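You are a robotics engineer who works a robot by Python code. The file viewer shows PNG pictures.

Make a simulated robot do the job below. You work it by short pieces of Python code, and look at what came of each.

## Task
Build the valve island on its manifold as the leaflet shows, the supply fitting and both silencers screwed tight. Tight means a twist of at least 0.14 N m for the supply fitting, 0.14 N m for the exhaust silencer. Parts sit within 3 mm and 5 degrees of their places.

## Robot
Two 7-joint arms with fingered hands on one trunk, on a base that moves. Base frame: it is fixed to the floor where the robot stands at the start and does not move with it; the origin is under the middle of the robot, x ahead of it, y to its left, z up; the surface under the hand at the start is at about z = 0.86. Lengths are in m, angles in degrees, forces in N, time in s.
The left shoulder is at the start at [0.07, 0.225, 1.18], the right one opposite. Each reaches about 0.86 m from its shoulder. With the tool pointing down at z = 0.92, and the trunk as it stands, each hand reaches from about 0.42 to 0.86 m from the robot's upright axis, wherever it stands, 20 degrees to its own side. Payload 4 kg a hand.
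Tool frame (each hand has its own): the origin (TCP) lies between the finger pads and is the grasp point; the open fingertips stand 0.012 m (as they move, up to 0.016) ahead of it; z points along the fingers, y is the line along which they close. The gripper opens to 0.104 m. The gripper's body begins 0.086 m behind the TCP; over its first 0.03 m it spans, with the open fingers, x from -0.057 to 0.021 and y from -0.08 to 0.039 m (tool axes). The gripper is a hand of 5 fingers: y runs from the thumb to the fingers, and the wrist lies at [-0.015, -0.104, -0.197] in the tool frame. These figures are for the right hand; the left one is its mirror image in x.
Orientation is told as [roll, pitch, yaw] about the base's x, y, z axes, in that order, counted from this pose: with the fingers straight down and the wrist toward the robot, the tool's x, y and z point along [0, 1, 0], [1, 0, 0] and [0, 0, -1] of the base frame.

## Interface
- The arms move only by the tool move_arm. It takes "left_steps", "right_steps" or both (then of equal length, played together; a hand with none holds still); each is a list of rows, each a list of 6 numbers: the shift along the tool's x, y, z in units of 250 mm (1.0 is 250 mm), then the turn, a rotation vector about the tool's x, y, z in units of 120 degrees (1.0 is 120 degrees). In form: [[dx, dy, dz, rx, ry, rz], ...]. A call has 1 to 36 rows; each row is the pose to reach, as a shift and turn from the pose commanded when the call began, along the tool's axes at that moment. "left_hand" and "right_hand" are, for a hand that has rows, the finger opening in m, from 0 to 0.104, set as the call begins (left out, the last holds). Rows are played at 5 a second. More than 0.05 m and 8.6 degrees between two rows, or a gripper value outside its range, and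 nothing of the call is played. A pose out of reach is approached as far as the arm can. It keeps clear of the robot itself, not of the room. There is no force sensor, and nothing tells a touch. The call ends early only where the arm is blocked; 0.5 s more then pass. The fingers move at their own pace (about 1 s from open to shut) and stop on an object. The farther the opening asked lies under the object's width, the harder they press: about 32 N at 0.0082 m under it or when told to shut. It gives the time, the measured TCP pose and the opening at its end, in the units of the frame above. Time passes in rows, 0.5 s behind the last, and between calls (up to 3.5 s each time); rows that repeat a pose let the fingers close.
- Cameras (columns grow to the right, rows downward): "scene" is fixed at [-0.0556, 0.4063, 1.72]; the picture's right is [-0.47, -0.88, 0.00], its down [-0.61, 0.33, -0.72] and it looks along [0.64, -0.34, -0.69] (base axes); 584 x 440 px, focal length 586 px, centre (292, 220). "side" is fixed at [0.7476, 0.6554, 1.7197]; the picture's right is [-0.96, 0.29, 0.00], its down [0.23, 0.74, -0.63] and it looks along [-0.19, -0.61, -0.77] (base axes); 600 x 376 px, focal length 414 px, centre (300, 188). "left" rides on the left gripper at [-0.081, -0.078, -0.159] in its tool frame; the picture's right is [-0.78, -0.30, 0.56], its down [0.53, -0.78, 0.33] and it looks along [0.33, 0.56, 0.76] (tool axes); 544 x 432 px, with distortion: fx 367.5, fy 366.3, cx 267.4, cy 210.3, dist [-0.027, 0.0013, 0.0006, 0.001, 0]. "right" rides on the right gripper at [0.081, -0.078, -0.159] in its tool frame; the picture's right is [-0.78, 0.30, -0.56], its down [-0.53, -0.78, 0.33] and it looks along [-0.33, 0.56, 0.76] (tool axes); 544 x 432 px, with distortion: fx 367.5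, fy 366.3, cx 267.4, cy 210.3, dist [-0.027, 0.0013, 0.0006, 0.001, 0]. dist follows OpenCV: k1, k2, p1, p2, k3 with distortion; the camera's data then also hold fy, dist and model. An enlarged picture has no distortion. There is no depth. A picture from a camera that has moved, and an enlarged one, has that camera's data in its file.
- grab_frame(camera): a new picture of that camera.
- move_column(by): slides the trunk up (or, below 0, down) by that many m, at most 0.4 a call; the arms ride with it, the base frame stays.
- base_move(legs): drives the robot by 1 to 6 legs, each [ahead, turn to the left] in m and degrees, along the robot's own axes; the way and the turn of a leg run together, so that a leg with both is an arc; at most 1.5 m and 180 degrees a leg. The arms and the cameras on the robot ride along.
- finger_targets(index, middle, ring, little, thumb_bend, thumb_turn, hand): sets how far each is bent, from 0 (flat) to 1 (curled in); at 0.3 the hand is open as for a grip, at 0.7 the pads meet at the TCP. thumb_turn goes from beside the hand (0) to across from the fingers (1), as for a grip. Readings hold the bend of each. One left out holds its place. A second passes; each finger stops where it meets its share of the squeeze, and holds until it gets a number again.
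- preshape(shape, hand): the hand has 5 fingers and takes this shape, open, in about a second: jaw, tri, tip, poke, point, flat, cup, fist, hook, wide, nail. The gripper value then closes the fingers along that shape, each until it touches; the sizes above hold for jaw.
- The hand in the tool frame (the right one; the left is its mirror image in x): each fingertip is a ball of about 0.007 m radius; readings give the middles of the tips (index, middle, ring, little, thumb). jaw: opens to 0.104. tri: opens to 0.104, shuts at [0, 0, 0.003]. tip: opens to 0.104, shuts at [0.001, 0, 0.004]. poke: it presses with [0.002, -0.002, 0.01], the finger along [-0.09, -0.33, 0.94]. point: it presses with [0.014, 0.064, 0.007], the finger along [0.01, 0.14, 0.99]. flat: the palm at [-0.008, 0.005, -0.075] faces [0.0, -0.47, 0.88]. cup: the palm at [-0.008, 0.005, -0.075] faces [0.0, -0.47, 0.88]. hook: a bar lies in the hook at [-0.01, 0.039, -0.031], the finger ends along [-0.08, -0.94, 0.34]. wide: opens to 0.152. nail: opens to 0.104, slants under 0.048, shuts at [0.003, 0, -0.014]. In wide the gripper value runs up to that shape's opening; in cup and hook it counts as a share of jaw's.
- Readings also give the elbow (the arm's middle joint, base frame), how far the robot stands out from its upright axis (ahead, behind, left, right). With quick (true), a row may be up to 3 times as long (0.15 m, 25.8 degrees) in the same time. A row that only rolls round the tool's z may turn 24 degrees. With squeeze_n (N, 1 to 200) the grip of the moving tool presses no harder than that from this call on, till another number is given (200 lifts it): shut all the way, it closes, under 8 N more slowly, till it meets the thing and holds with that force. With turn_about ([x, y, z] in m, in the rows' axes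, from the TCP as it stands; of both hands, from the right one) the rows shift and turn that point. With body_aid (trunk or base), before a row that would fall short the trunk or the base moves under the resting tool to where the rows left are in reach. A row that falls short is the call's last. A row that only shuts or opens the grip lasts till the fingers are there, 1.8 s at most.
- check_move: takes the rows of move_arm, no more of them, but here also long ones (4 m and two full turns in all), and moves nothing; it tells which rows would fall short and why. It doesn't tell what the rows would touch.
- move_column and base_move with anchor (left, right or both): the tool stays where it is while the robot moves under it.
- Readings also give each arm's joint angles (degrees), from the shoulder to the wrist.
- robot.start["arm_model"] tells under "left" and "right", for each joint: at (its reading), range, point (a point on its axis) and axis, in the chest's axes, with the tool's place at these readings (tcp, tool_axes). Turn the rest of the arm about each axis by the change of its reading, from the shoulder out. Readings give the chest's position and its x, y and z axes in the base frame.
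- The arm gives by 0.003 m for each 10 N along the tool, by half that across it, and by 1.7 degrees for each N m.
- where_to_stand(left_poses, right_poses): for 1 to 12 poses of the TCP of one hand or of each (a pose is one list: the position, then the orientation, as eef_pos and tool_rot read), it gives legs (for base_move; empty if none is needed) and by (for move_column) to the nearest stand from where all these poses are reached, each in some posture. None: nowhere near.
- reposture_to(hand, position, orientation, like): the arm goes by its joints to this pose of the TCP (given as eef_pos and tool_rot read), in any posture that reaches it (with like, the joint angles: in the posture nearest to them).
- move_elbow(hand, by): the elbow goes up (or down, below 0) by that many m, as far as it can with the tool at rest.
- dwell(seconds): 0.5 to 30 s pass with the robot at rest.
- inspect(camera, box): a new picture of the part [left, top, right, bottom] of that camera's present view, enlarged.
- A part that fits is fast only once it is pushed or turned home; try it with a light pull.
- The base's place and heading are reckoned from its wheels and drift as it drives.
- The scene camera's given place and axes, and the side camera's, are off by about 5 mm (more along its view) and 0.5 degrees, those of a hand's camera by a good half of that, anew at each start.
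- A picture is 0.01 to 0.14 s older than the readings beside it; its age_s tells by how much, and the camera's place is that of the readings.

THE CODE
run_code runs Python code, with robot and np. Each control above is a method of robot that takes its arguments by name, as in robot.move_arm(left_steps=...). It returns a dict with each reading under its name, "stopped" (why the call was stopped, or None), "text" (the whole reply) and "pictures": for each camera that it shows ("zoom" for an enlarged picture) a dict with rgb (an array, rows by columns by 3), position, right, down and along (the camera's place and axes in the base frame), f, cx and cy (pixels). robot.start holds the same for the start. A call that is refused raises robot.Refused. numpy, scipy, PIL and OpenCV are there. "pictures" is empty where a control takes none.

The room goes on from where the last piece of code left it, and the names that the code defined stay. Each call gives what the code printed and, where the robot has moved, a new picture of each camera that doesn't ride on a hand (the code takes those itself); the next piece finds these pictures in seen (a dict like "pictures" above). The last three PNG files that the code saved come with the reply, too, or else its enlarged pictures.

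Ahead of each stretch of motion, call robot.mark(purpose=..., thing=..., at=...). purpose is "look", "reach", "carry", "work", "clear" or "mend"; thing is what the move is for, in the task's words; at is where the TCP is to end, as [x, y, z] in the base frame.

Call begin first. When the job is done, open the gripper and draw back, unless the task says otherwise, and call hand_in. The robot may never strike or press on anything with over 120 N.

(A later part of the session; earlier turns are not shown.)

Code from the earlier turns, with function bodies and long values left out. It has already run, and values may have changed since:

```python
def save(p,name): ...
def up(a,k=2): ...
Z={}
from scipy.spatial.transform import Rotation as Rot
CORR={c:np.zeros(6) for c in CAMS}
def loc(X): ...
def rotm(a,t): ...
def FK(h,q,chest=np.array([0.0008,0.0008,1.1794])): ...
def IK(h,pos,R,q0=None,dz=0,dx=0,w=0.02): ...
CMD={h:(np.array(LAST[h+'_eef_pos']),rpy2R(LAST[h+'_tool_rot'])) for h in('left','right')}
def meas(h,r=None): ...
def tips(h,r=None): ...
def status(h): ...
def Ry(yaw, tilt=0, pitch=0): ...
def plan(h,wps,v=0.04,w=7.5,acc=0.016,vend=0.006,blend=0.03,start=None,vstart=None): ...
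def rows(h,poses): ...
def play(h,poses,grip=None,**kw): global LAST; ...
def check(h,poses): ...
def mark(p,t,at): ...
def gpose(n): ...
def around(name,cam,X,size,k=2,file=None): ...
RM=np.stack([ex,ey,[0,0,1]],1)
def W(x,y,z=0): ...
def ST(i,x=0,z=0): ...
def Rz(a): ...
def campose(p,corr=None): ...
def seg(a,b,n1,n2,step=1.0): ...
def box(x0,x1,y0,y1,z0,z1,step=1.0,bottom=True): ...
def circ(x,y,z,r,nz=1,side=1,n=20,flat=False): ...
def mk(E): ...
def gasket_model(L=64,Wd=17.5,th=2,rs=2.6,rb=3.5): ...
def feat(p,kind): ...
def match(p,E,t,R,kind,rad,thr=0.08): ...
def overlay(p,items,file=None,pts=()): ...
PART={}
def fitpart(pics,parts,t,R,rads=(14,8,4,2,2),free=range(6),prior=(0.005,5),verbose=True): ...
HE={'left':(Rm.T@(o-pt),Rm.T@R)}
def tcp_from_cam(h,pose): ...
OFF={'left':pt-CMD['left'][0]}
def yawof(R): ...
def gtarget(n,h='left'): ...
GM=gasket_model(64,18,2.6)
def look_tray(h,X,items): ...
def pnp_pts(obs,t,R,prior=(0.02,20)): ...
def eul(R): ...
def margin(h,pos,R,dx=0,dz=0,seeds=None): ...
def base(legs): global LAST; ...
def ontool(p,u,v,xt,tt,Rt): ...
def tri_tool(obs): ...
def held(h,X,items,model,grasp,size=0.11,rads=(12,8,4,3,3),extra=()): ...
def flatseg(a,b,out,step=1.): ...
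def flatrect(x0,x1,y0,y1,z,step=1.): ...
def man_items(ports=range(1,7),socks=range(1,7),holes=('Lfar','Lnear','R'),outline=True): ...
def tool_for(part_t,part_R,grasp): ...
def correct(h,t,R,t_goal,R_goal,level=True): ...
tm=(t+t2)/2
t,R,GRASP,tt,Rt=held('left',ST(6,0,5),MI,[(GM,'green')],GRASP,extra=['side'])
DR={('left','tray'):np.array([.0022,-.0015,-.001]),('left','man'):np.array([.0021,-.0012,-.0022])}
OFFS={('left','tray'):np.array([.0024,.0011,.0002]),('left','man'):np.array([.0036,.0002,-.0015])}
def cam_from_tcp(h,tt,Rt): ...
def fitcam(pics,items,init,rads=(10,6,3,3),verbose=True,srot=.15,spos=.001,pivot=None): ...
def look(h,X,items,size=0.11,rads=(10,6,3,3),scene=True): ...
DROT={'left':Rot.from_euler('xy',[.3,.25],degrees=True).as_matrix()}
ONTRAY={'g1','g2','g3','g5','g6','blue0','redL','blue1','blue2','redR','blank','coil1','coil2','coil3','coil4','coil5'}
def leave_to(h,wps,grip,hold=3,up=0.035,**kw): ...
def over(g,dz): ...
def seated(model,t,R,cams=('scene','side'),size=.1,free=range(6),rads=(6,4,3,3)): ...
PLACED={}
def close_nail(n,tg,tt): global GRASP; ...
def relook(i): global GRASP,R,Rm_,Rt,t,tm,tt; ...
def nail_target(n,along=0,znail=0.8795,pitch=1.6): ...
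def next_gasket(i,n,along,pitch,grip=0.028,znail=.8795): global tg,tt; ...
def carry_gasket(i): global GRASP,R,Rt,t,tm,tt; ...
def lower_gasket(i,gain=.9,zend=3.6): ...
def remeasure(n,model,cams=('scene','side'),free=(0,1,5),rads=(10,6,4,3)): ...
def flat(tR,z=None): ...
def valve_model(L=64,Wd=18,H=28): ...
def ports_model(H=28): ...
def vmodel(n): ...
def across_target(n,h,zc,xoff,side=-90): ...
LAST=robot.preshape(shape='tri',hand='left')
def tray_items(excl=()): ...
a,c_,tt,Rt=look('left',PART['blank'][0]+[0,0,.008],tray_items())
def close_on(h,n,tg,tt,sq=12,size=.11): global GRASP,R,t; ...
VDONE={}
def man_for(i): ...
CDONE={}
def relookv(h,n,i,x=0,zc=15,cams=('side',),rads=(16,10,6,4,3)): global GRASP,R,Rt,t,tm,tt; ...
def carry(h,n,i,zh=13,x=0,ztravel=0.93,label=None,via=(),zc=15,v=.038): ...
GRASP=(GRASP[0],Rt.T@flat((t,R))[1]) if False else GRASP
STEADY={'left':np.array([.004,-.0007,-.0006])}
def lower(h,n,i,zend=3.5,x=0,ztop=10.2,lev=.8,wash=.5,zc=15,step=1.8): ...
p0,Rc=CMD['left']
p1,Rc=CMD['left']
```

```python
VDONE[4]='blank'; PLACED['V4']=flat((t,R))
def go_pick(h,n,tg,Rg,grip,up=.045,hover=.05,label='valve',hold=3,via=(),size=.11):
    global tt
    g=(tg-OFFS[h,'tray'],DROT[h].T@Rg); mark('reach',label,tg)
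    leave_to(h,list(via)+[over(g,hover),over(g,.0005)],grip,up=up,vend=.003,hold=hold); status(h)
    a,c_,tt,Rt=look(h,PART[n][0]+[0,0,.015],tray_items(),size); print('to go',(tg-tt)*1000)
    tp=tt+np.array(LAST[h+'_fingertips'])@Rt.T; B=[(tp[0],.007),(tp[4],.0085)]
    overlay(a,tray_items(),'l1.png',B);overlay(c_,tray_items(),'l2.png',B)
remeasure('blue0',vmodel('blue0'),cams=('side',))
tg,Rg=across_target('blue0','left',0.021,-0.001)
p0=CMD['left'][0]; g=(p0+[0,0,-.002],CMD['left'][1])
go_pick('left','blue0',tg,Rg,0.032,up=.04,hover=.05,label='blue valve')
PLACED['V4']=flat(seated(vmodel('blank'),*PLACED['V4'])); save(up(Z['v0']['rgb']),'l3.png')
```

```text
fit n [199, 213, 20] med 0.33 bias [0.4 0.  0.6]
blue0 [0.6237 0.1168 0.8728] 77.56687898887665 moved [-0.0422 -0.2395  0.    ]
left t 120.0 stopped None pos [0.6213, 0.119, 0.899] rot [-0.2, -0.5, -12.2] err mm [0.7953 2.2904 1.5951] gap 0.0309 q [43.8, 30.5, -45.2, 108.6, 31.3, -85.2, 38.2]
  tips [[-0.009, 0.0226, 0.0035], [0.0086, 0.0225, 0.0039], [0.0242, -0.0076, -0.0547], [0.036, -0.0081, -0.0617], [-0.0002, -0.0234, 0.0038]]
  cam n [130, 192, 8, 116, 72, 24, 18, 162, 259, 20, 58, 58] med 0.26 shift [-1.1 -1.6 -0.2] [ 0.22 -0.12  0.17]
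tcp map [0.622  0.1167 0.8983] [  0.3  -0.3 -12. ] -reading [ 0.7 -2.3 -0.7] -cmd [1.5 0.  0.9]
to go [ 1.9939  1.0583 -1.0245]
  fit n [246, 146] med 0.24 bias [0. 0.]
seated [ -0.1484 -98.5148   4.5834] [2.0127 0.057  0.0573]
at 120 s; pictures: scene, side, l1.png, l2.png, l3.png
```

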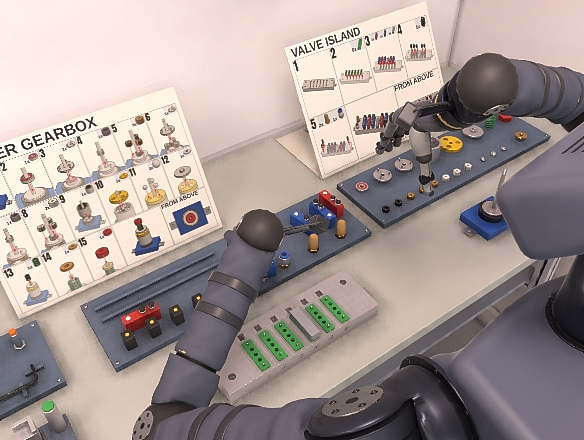

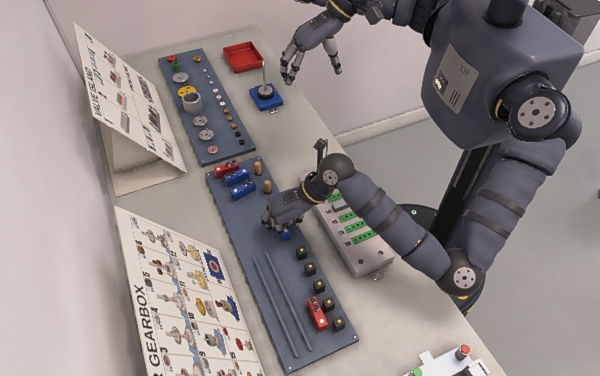

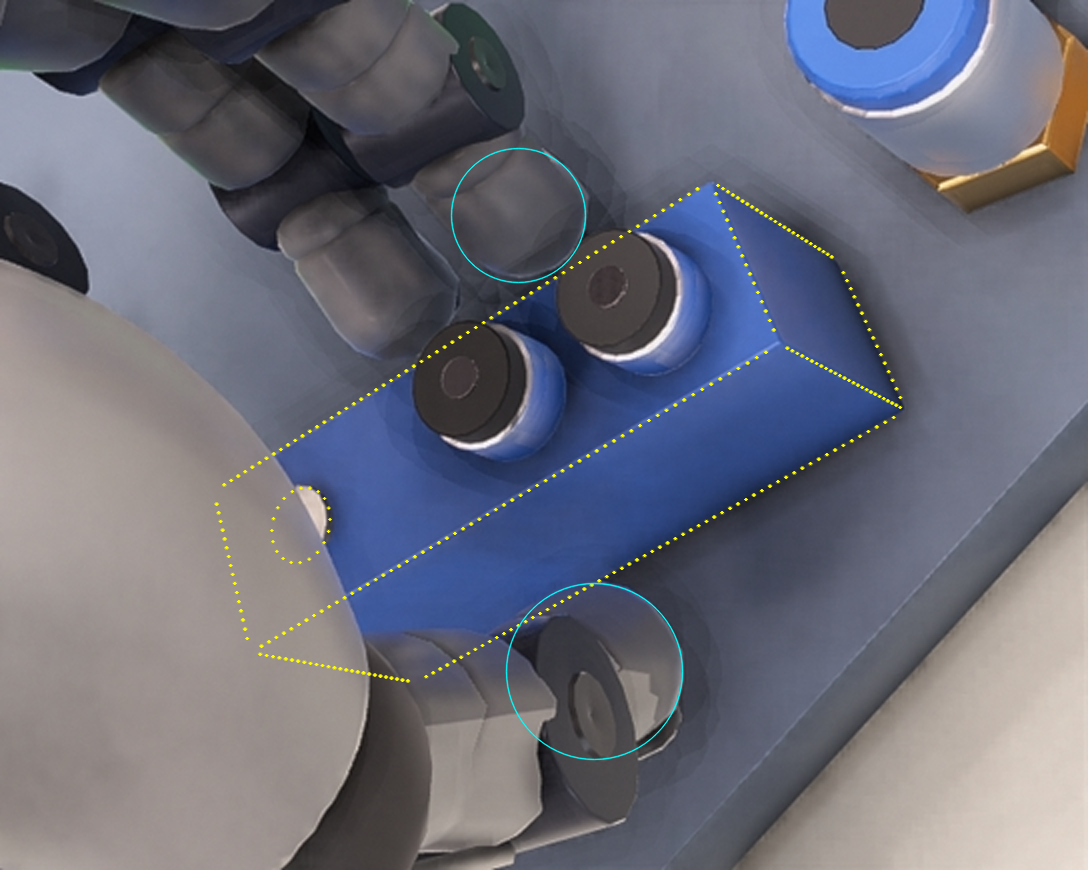

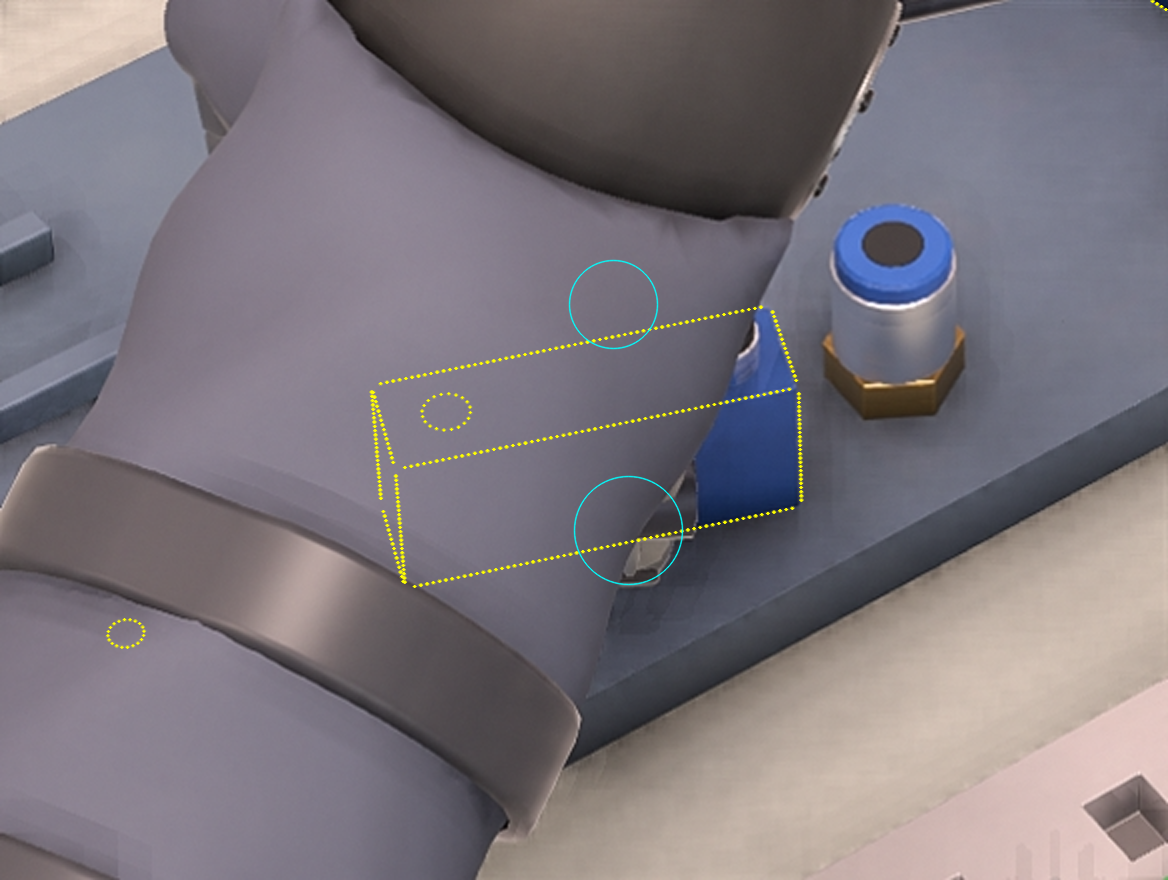

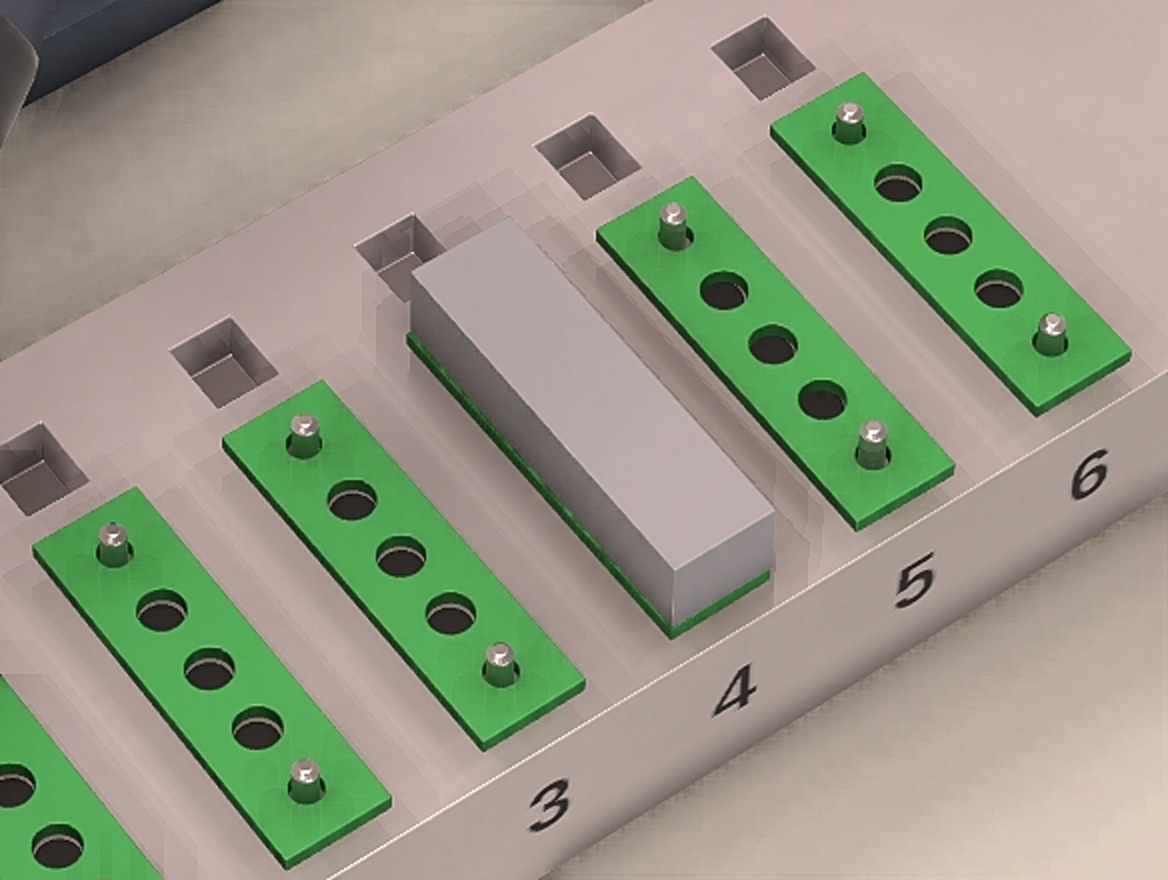

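```python
close_on('left','blue0',tg,tt,sq=15)
ok=0.010<LAST['left_finger_gap']<0.02 and np.linalg.norm(t-PART['blue0'][0])<.004
print(ok)
if ok: carry('left','blue0',1,ztravel=.925,label='blue valve',zc=22)
```

```text
left t 122.5 stopped None pos [0.6237, 0.1198, 0.8962] rot [-0.2, -0.5, -12.2] err mm [ 1.2015  2.0321 -0.1804] gap 0.0132 q [43.8, 30.5, -45.2, 108.0, 31.3, -84.6, 37.8]
  tips [[-0.008, 0.0119, 0.0045], [0.0089, 0.012, 0.0043], [0.0254, -0.007, -0.0626], [0.0363, -0.0064, -0.0683], [0.0, -0.0158, 0.0026]]
  cam n [163, 259, 20, 41, 41] med 0.15 shift [-0.6 -0.3  1.1] [ 0.23  0.11 -0.04]
tcp map [0.6246 0.1184 0.8968] [  0.2  -0.  -12.2] -reading [ 0.9 -1.4  0.6] -cmd [2.1 0.6 0.4]
  fit n [107, 162, 5, 68, 85, 0] med 0.26 bias [-0.2  0.  -0.3  0.7  0.   0. ]
[0.6236 0.1179 0.8735] [ 0.3425 -0.0325 78.7102] moved [-0.1793  1.0582  0.6873] in tool [-0.8073 -0.8956 23.2656]
True
left t 126.0 stopped None pos [0.4533, 0.2043, 0.9282] rot [0.5, -0.8, -83.1] err mm [1.83   1.2649 1.6296] gap 0.0129 q [29.3, 60.5, -28.4, 123.2, 92.9, -76.7, -37.8]
  tips [[-0.008, 0.0119, 0.0045], [0.0089, 0.012, 0.0043], [0.0255, -0.0044, -0.0668], [0.037, -0.0059, -0.0717], [0.0, -0.0158, 0.0026]]
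  cam n [25, 86, 30, 60, 52, 87, 76, 19, 77, 134, 140] med 0.29 shift [ 0.2 -0.5 -0.3] [ 0.09 -0.07 -0.2 ]
tcp map [0.4555 0.2024 0.9261] [  0.4  -0.4 -83.3] -reading [ 2.2 -1.9 -2.1] -cmd [ 4.  -0.6 -0.4]
  fit n [106, 179, 4, 128, 225, 7, 109, 172, 20] med 0.31 bias [-1.6  0.   0.7 -0.9  0.   1.6 -1.1  0.   0.6]
part [0.4544 0.2038 0.9045] [-0.1431 -0.6842  7.3482] in tool [-1.0726 -1.6442 21.5922] change [-0.2653 -0.7487 -1.6733] [-0.1246  0.5314  0.3136]
loc [-0.3744  1.105  14.5273] [-0.1431 -0.6842 -0.0847]
  fit n [129, 230, 8, 108, 178, 20] med 0.26 bias [-1.   0.   0.7 -1.   0.   0.6]
fixed cams only [-0.7803  1.0342 14.2614] [-0.0929 -0.1992 -0.4105]
at 126 s; pictures: scene, side, l1.png, l2.png, l3.png
```

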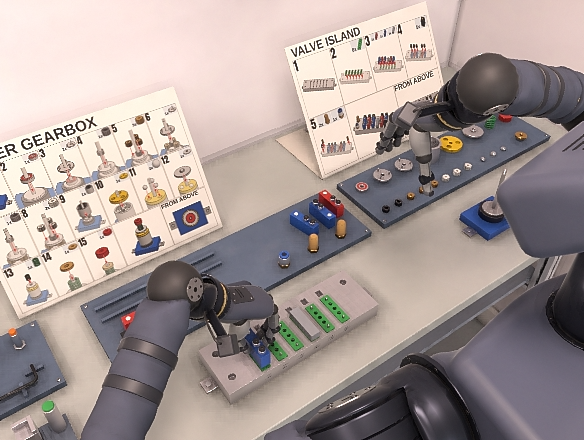

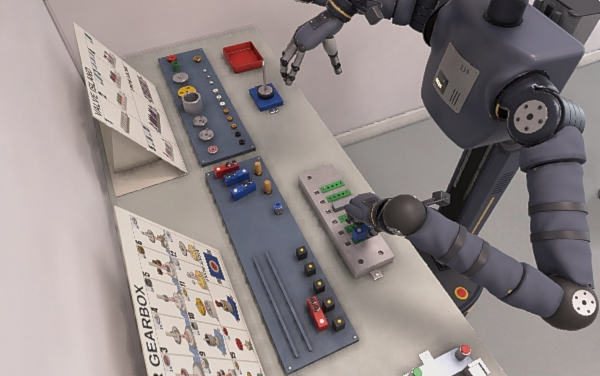

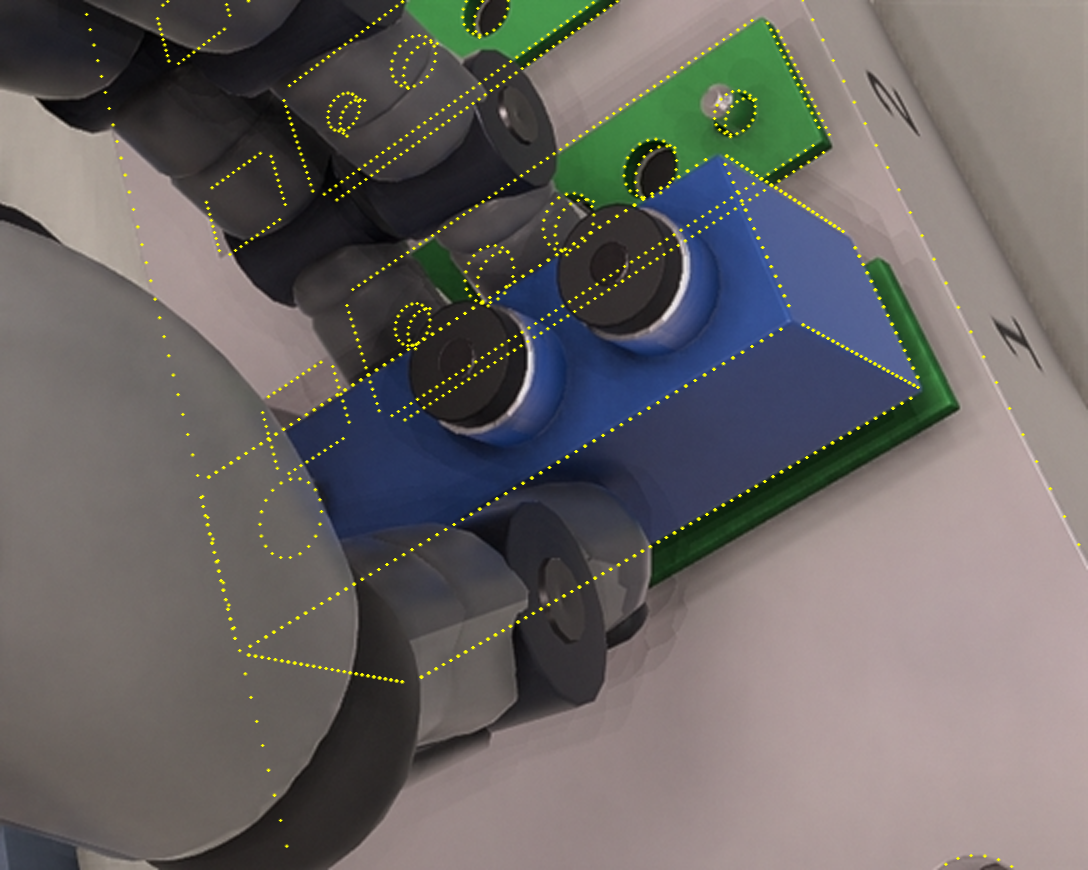

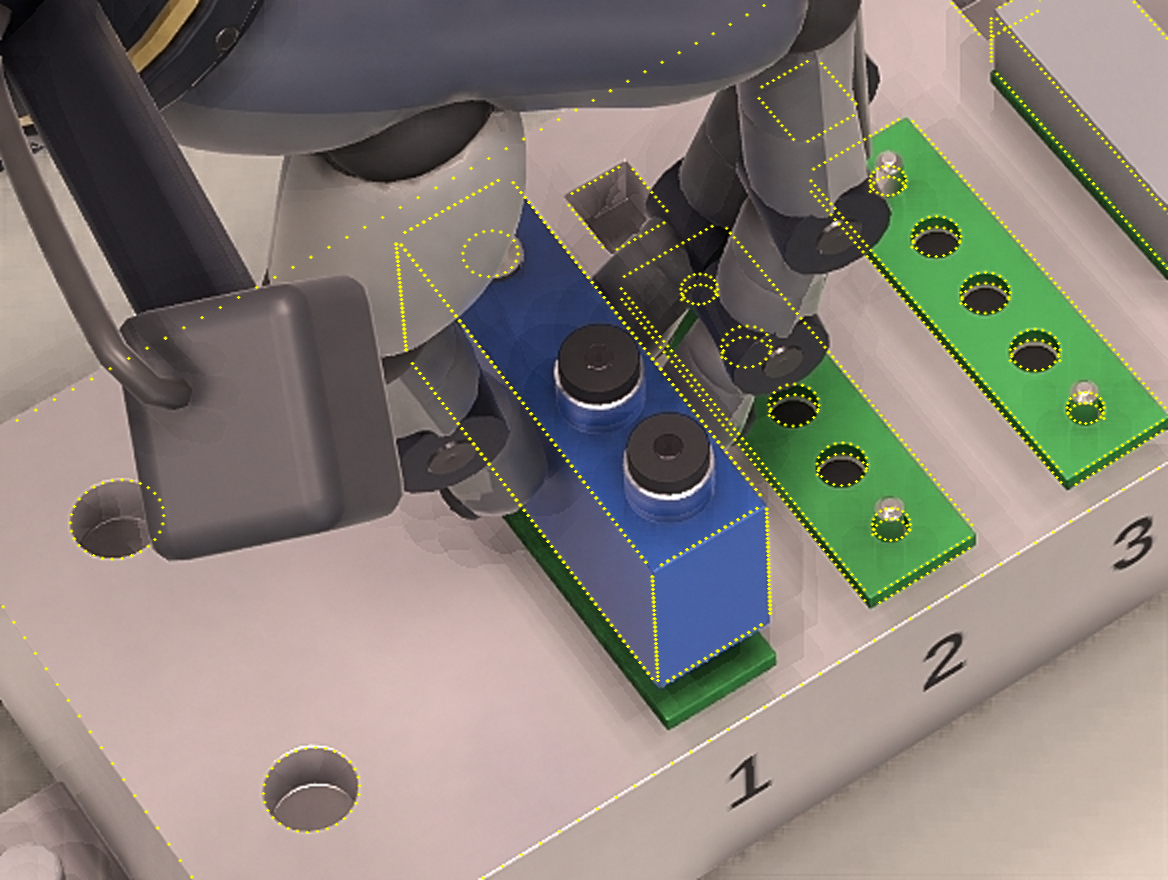

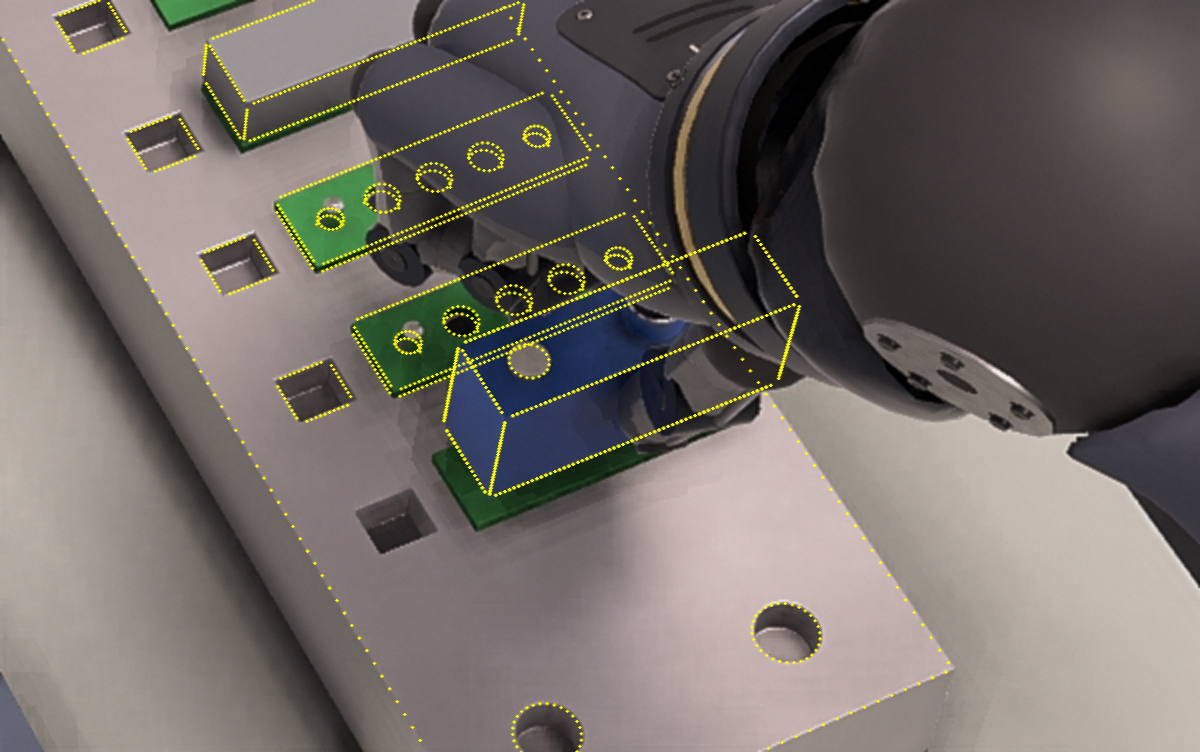

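```python
def push_home(h,n,i,d=.0045,x=0,zc=22,label='valve',sq=20):
    p0,Rc=CMD[h]; mark('work',label,p0+OFF[h]+[0,0,-.001])
    play(h,[(p0+[0,0,-dz],Rc) for dz in(d/2,d)],0.0,squeeze_n=sq); status(h); relookv(h,n,i,x,zc); return p0
lower('left','blue0',1,zend=3.0,zc=20)
e=loc(t); print(e)
if e[2]<5.2: pn=push_home('left','blue0',1,label='blue valve')
```

```text
left t 127.4 stopped None pos [0.4532, 0.2021, 0.9168] rot [0.3, -0.4, -83.1] err mm [1.0064 0.0856 1.7697] gap 0.0129 q [28.7, 59.7, -29.4, 122.6, 91.6, -76.3, -38.2]
  tips [[-0.008, 0.0119, 0.0045], [0.0089, 0.012, 0.0043], [0.0255, -0.0044, -0.0668], [0.037, -0.0059, -0.0717], [0.0, -0.0158, 0.0026]]
  cam n [28, 24, 91, 25, 60, 51, 76, 49, 16, 72, 126, 116] med 0.29 shift [0.6 0.3 0.7] [-0.01  0.04 -0.13]
tcp map [0.4558 0.2008 0.9156] [  0.   -0.1 -83.2] -reading [ 2.6 -1.3 -1.2] -cmd [ 3.6 -1.2  0.6]
  fit n [105, 186, 4, 127, 225, 7, 105, 159, 20] med 0.33 bias [-1.9 -0.   1.1 -1.  -0.   1.3 -1.2  0.   0.8]
part [0.4545 0.2024 0.8942] [0.2379 0.0156 7.5842] in tool [-1.1599 -1.8003 21.4152] change [-0.0873 -0.156  -0.177 ] [ 0.0511 -0.3838 -0.1766]
loc [-0.4281 -0.263   4.2219] [0.2379 0.0156 0.1512]
  fit n [129, 225, 7, 106, 160, 20] med 0.26 bias [-1.1 -0.   0.5 -1.1  0.   0.8]
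fixed cams only [-0.6917 -0.345   4.0691] [ 0.1574  0.3245 -0.0561]
[-0.4281 -0.263   4.2219]
left t 127.9 stopped None pos [0.4538, 0.2026, 0.9167] rot [0.4, -0.5, -83.1] err mm [1.6064 0.5856 6.1697] gap 0.0125 q [28.3, 59.9, -29.2, 122.5, 91.6, -75.9, -38.5]
  tips [[-0.0088, 0.0105, 0.0044], [0.0091, 0.011, 0.0027], [0.0255, -0.0044, -0.0668], [0.037, -0.0059, -0.0717], [0.0, -0.0158, 0.0026]]
  cam n [30, 26, 91, 26, 60, 46, 76, 44, 20, 75, 126, 118] med 0.3 shift [0.2 0.2 0.1] [ 0.01 -0.05 -0.04]
tcp map [0.4562 0.2013 0.9151] [  0.2  -0.2 -83.1] -reading [ 2.4 -1.3 -1.6] -cmd [ 4.  -0.7  4.6]
  fit n [104, 179, 4, 122, 223, 7, 105, 157, 20] med 0.33 bias [-2.3 -0.   2.2 -0.9  0.   0.6 -1.2  0.   0.6]
part [0.4546 0.2029 0.8944] [0.0248 0.251  7.3882] in tool [-1.4415 -1.8352 20.7572] change [-0.2816 -0.0349 -0.658 ] [-0.1172 -0.4233  0.2878]
loc [-0.2151  0.2198  4.361 ] [ 0.0248  0.251  -0.0448]
  fit n [125, 222, 7, 105, 153, 20] med 0.29 bias [-1.  -0.   0.5 -1.1  0.   0.6]
fixed cams only [-0.2587  0.1243  4.3508] [-0.218   0.2566 -0.075 ]
at 128 s; pictures: scene, side, l1.png, l2.png, l3.png
```

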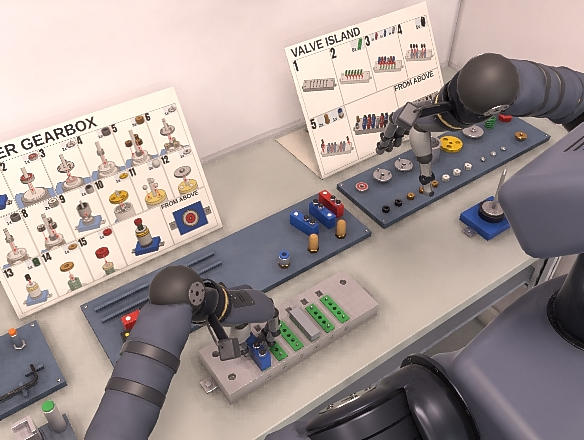

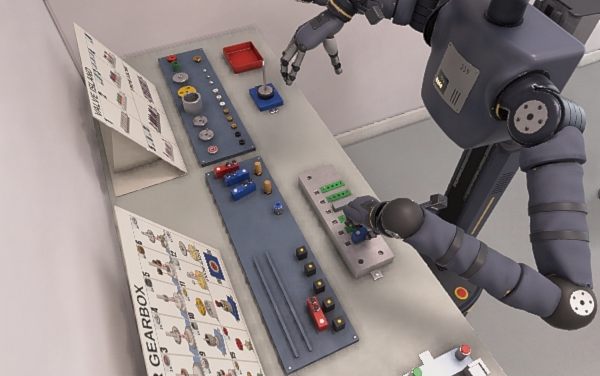

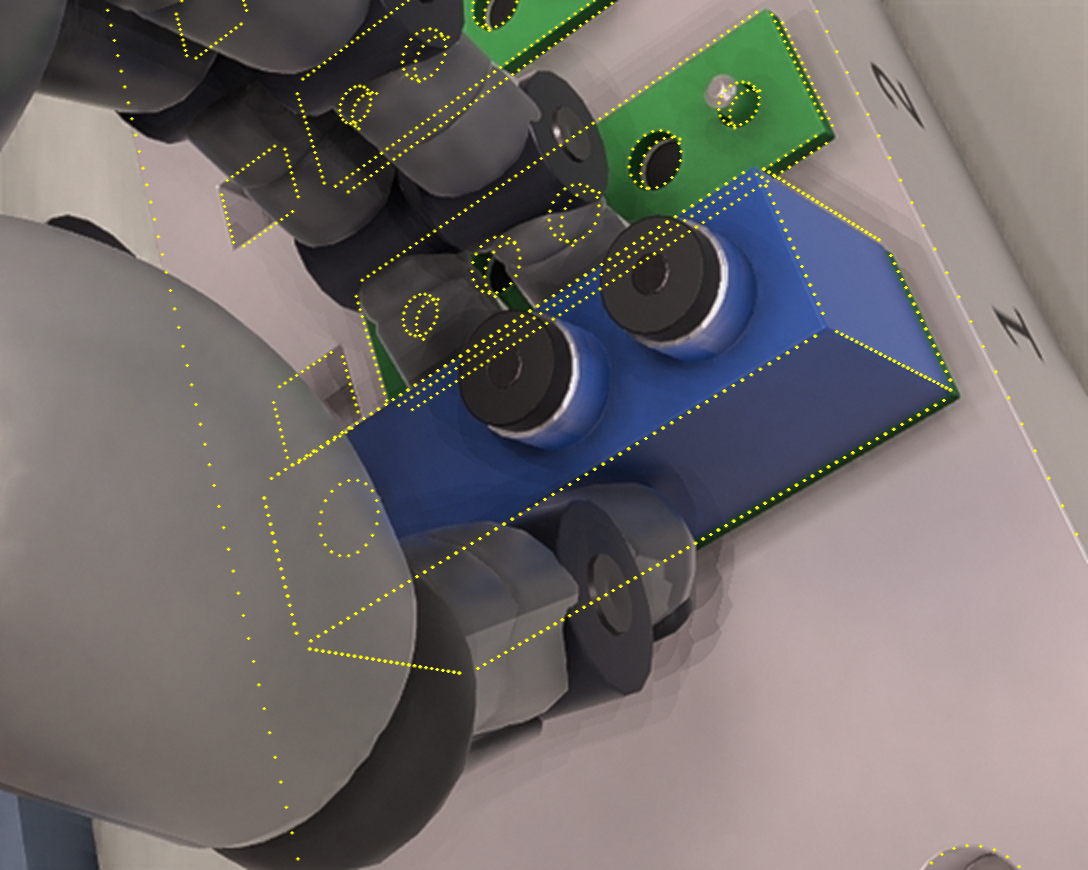

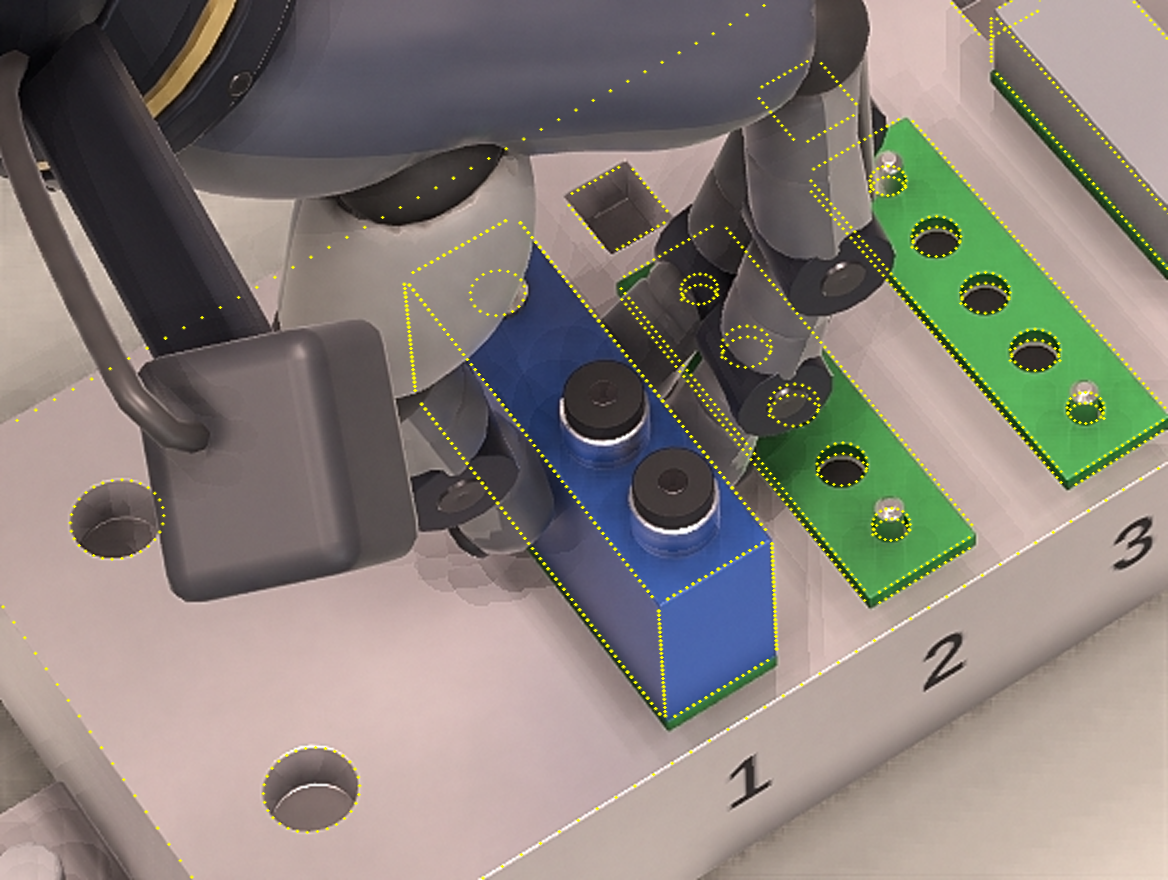

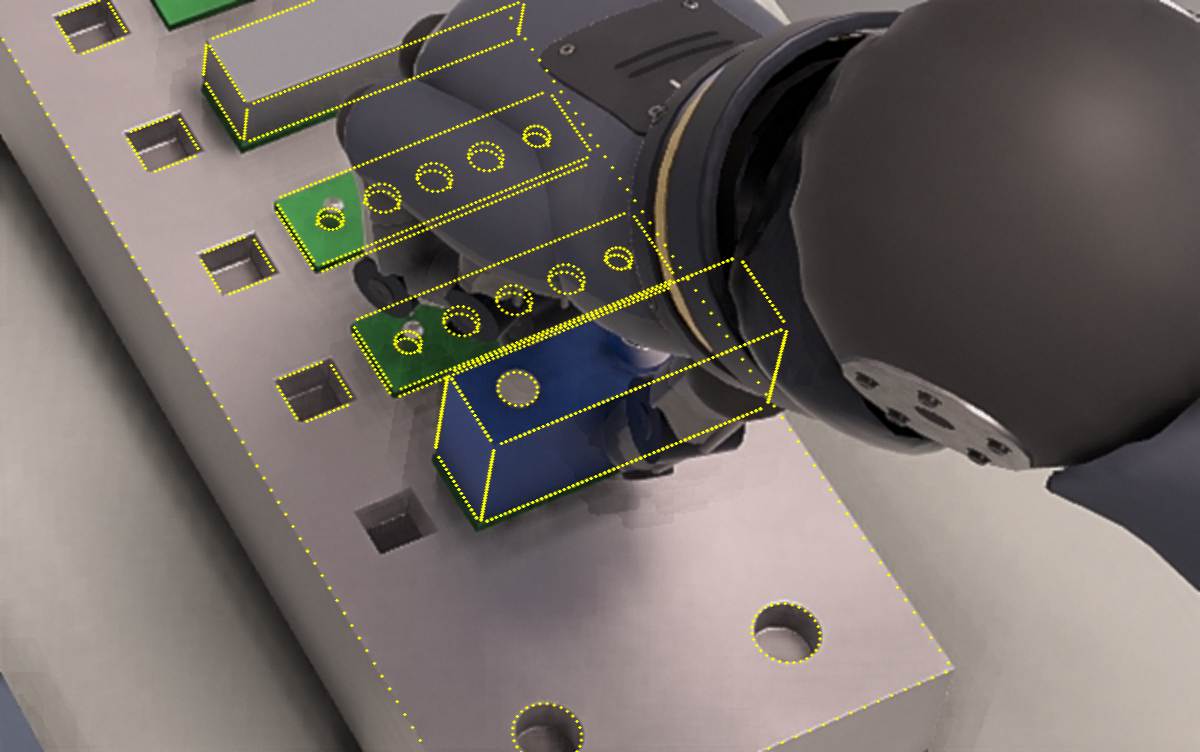

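```python
import inspect as _ins
print(pn,CMD,DR,OFFS,OFF,DROT,STEADY,HE,ONTRAY,VDONE,CDONE,GRASP,sep='\n')
print(LAST['text'])
for k in PLACED: print(k,loc(PLACED[k][0]),yawof(PLACED[k][1]))
s=robot.grab_frame(camera='scene')['pictures']['scene']; from PIL import Image
Image.fromarray(s['rgb']).resize((1168,880),Image.LANCZOS).save('s.png')
s=robot.grab_frame(camera='side')['pictures']['side']
Image.fromarray(s['rgb']).resize((1200,752),Image.LANCZOS).save('s2.png')
s=robot.grab_frame(camera='right')['pictures']['right']
Image.fromarray(s['rgb']).resize((1088,864),Image.LANCZOS).save('s3.png')
```

```text
[0.4522 0.202  0.915 ]
{'left': (array([0.4522, 0.202 , 0.9105]), array([[ 0.9934,  0.1144, -0.0009],
       [ 0.1144, -0.9934, -0.0107],
       [-0.0021,  0.0105, -0.9999]])), 'right': (array([ 0.4919, -0.0823,  1.1519]), array([[ 0.0035,  1.    ,  0.    ],
       [ 1.    , -0.0035,  0.0017],
       [ 0.0017,  0.    , -1.    ]]))}
{('left', 'tray'): array([ 0.0013, -0.0012, -0.0002]), ('left', 'man'): array([ 0.0023, -0.0014, -0.0016])}
{('left', 'tray'): array([0.0024, 0.0006, 0.0005]), ('left', 'man'): array([ 0.004 , -0.0009,  0.0019])}
{'left': array([ 0.004 , -0.0007,  0.0046])}
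{'left': array([[ 1.    ,  0.    ,  0.0044],
       [ 0.    ,  1.    , -0.0052],
       [-0.0044,  0.0052,  1.    ]])}
{'left': array([ 0.004 , -0.0007, -0.0006])}
{'left': (array([-0.0829, -0.0798, -0.1585]), array([[-0.781 ,  0.5304,  0.3297],
       [-0.294 , -0.778 ,  0.5552],
       [ 0.551 ,  0.3366,  0.7636]]))}
{'redL', 'coil1', 'redR', 'coil3', 'blue1', 'coil4', 'coil2', 'blue2', 'coil5'}
{4: 'blank'}
{}
(array([-0.0014, -0.0018,  0.0208]), array([[ 0.9999, -0.0092,  0.0085],
       [-0.0092, -1.    ,  0.0034],
       [ 0.0085, -0.0035, -1.    ]]))
t: 127.9
left_eef_pos: [0.4538, 0.2026, 0.9167]
left_tool_rot: [0.4, -0.5, -83.1]
left_finger_gap: 0.0125
left_shape: tri
left_bend: [0.67, 0.67, 1.0, 1.0, 0.63, 1.0]
left_fingertips: [[-0.0088, 0.0105, 0.0044], [0.0091, 0.011, 0.0027], [0.0255, -0.0044, -0.0668], [0.037, -0.0059, -0.0717], [0.0, -0.0158, 0.0026]]
left_joint angles: [28.3, 59.9, -29.2, 122.5, 91.6, -75.9, -38.5]
left_elbow: [0.2258, 0.5059, 1.037]
right_eef_pos: [0.4924, -0.0808, 1.1526]
right_tool_rot: [0.1, 0.0, 0.0]
right_finger_gap: 0.1036
right_shape: jaw
right_bend: [0.3, 0.3, 0.3, 0.3, 0.3, 0.97]
right_fingertips: [[0.0056, 0.0578, 0.0024], [-0.0115, 0.059, 0.0036], [-0.0278, 0.059, 0.0002], [-0.0428, 0.0567, -0.0195], [-0.0003, -0.0591, 0.0019]]
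right_joint angles: [95.1, 30.0, -59.6, 124.2, 73.0, -115.1, 82.9]
right_elbow: [0.4214, -0.3747, 1.2127]
left joints allow a turn about the tool's z of: [170.0, -70.0]
trunk travel left (down, up): [-0.675, 0.265]
robot x, y, heading: [0.0599, 0.0001, -0.2]
stands out: [0.509, 0.27, 0.586, 0.45]
chest position: [0.0576, -0.001, 1.1813]
chest axes: [[1.0, 0.0005, 0.0005], [-0.0005, 1.0, 0.0], [-0.0005, 0.0, 1.0]]
G6 [   0.3903 -165.3611    3.8665] 7.534758555285601
G5 [  -0.7387 -131.9543    4.0025] 6.787936996686196
G4 [ -0.1277 -98.5422   3.9213] 7.498635114491291
G3 [  0.2844 -66.2399   3.8964] 8.098439777484254
G1 [ 0.2605 -0.1793  3.866 ] 7.701162051085706
G2 [  0.2779 -33.4341   3.8717] 7.541598265022325
V4 [ -0.1484 -98.5148   4.5834] 7.490274696388483
at 128 s; pictures: s.png, s2.png, s3.png
```

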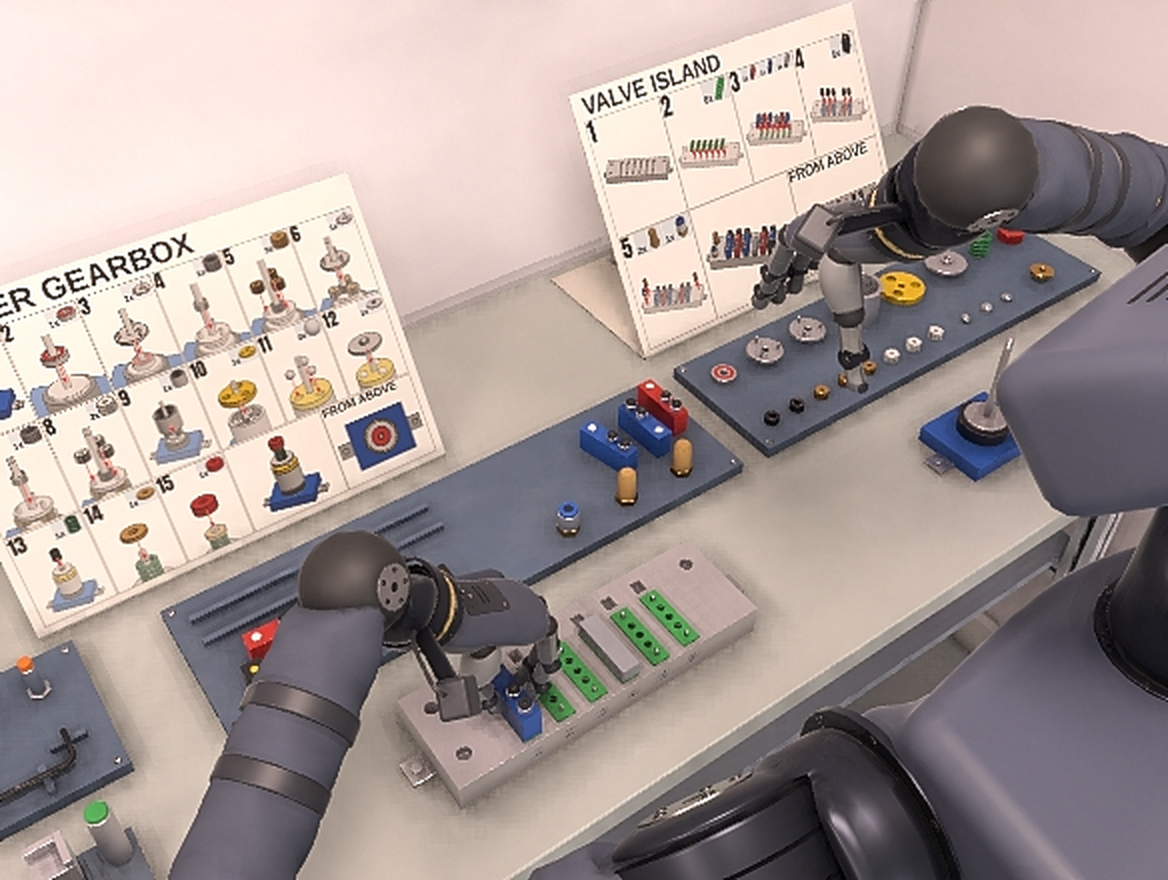

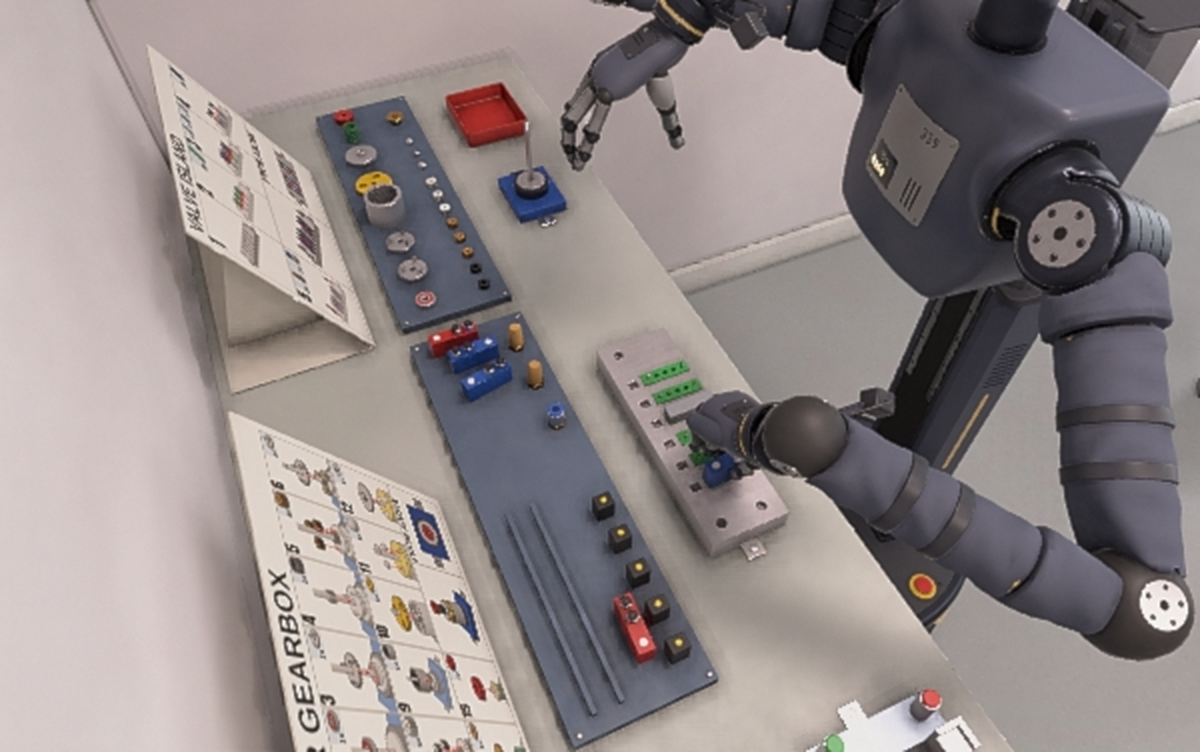

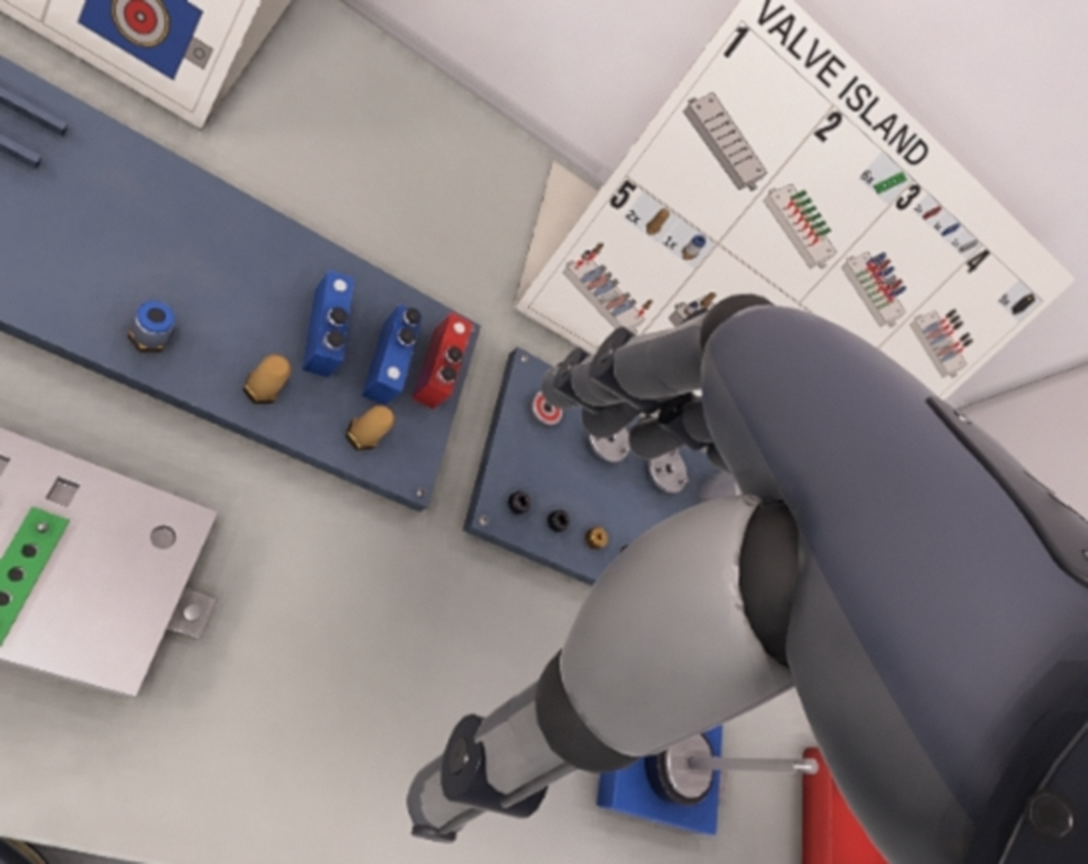

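```python
h='left'; p0,Rc=CMD[h]; print(loc(t),eul(RM.T@R))
mark('work','valve',pn+OFF[h]*[1,1,0]+[0,0,.002])
play(h,[(pn+[0,0,-.001],Rc),(pn+[0,0,.0028],Rc)]); status(h); relookv(h,'blue0',1,0,22)
print(CORR)
```

```text
[-0.2151  0.2198  4.361 ] [ 0.0248  0.251  -0.0448]
left t 128.7 stopped None pos [0.4539, 0.2029, 0.9173] rot [0.1, -0.5, -83.0] err mm [ 1.7064  0.8856 -0.5303] gap 0.0121 q [28.6, 59.9, -29.2, 122.5, 91.9, -76.3, -38.3]
  tips [[-0.0092, 0.0123, 0.0045], [0.0093, 0.0117, 0.0043], [0.0255, -0.0044, -0.0668], [0.037, -0.0059, -0.0717], [-0.0003, -0.0151, 0.0027]]
  cam n [31, 27, 95, 29, 60, 46, 82, 44, 25, 77, 126, 118] med 0.32 shift [0.1 0.2 0.5] [ 0.07 -0.04 -0.19]
tcp map [0.4562 0.2017 0.9161] [ -0.1  -0.1 -83.2] -reading [ 2.3 -1.2 -1.2] -cmd [ 4.  -0.3 -1.7]
  fit n [107, 186, 4, 134, 229, 8, 104, 172, 20] med 0.37 bias [-2.2  0.  -0.1 -1.  -0.   0.7 -1.2  0.   0.7]
part [0.4547 0.2029 0.8944] [-0.0125  0.2558  7.4039] in tool [-1.3955 -1.4293 21.7694] change [0.046  0.406  1.0123] [-0.1044  0.2904 -0.067 ]
loc [-0.1914  0.2114  4.3693] [-0.0125  0.2558 -0.029 ]
  fit n [134, 230, 8, 104, 169, 20] med 0.28 bias [-1.   0.   0.4 -1.1  0.   0.8]
fixed cams only [-0.262   0.1007  4.3533] [-0.2863  0.2718 -0.0855]
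{'scene': array([-0.0013,  0.0035,  0.0008,  0.0087,  0.0007, -0.0021]), 'side': array([-0.0003,  0.0025,  0.0026, -0.007 , -0.0047,  0.0009]), 'left': array([ 0.0043, -0.0003, -0.0001, -0.0026,  0.0044, -0.0014]), 'right': array([ 0.0002, -0.0028, -0.0017, -0.0017, -0.0024,  0.0046])}
at 129 s; pictures: scene, side, l1.png, l2.png, l3.png
```

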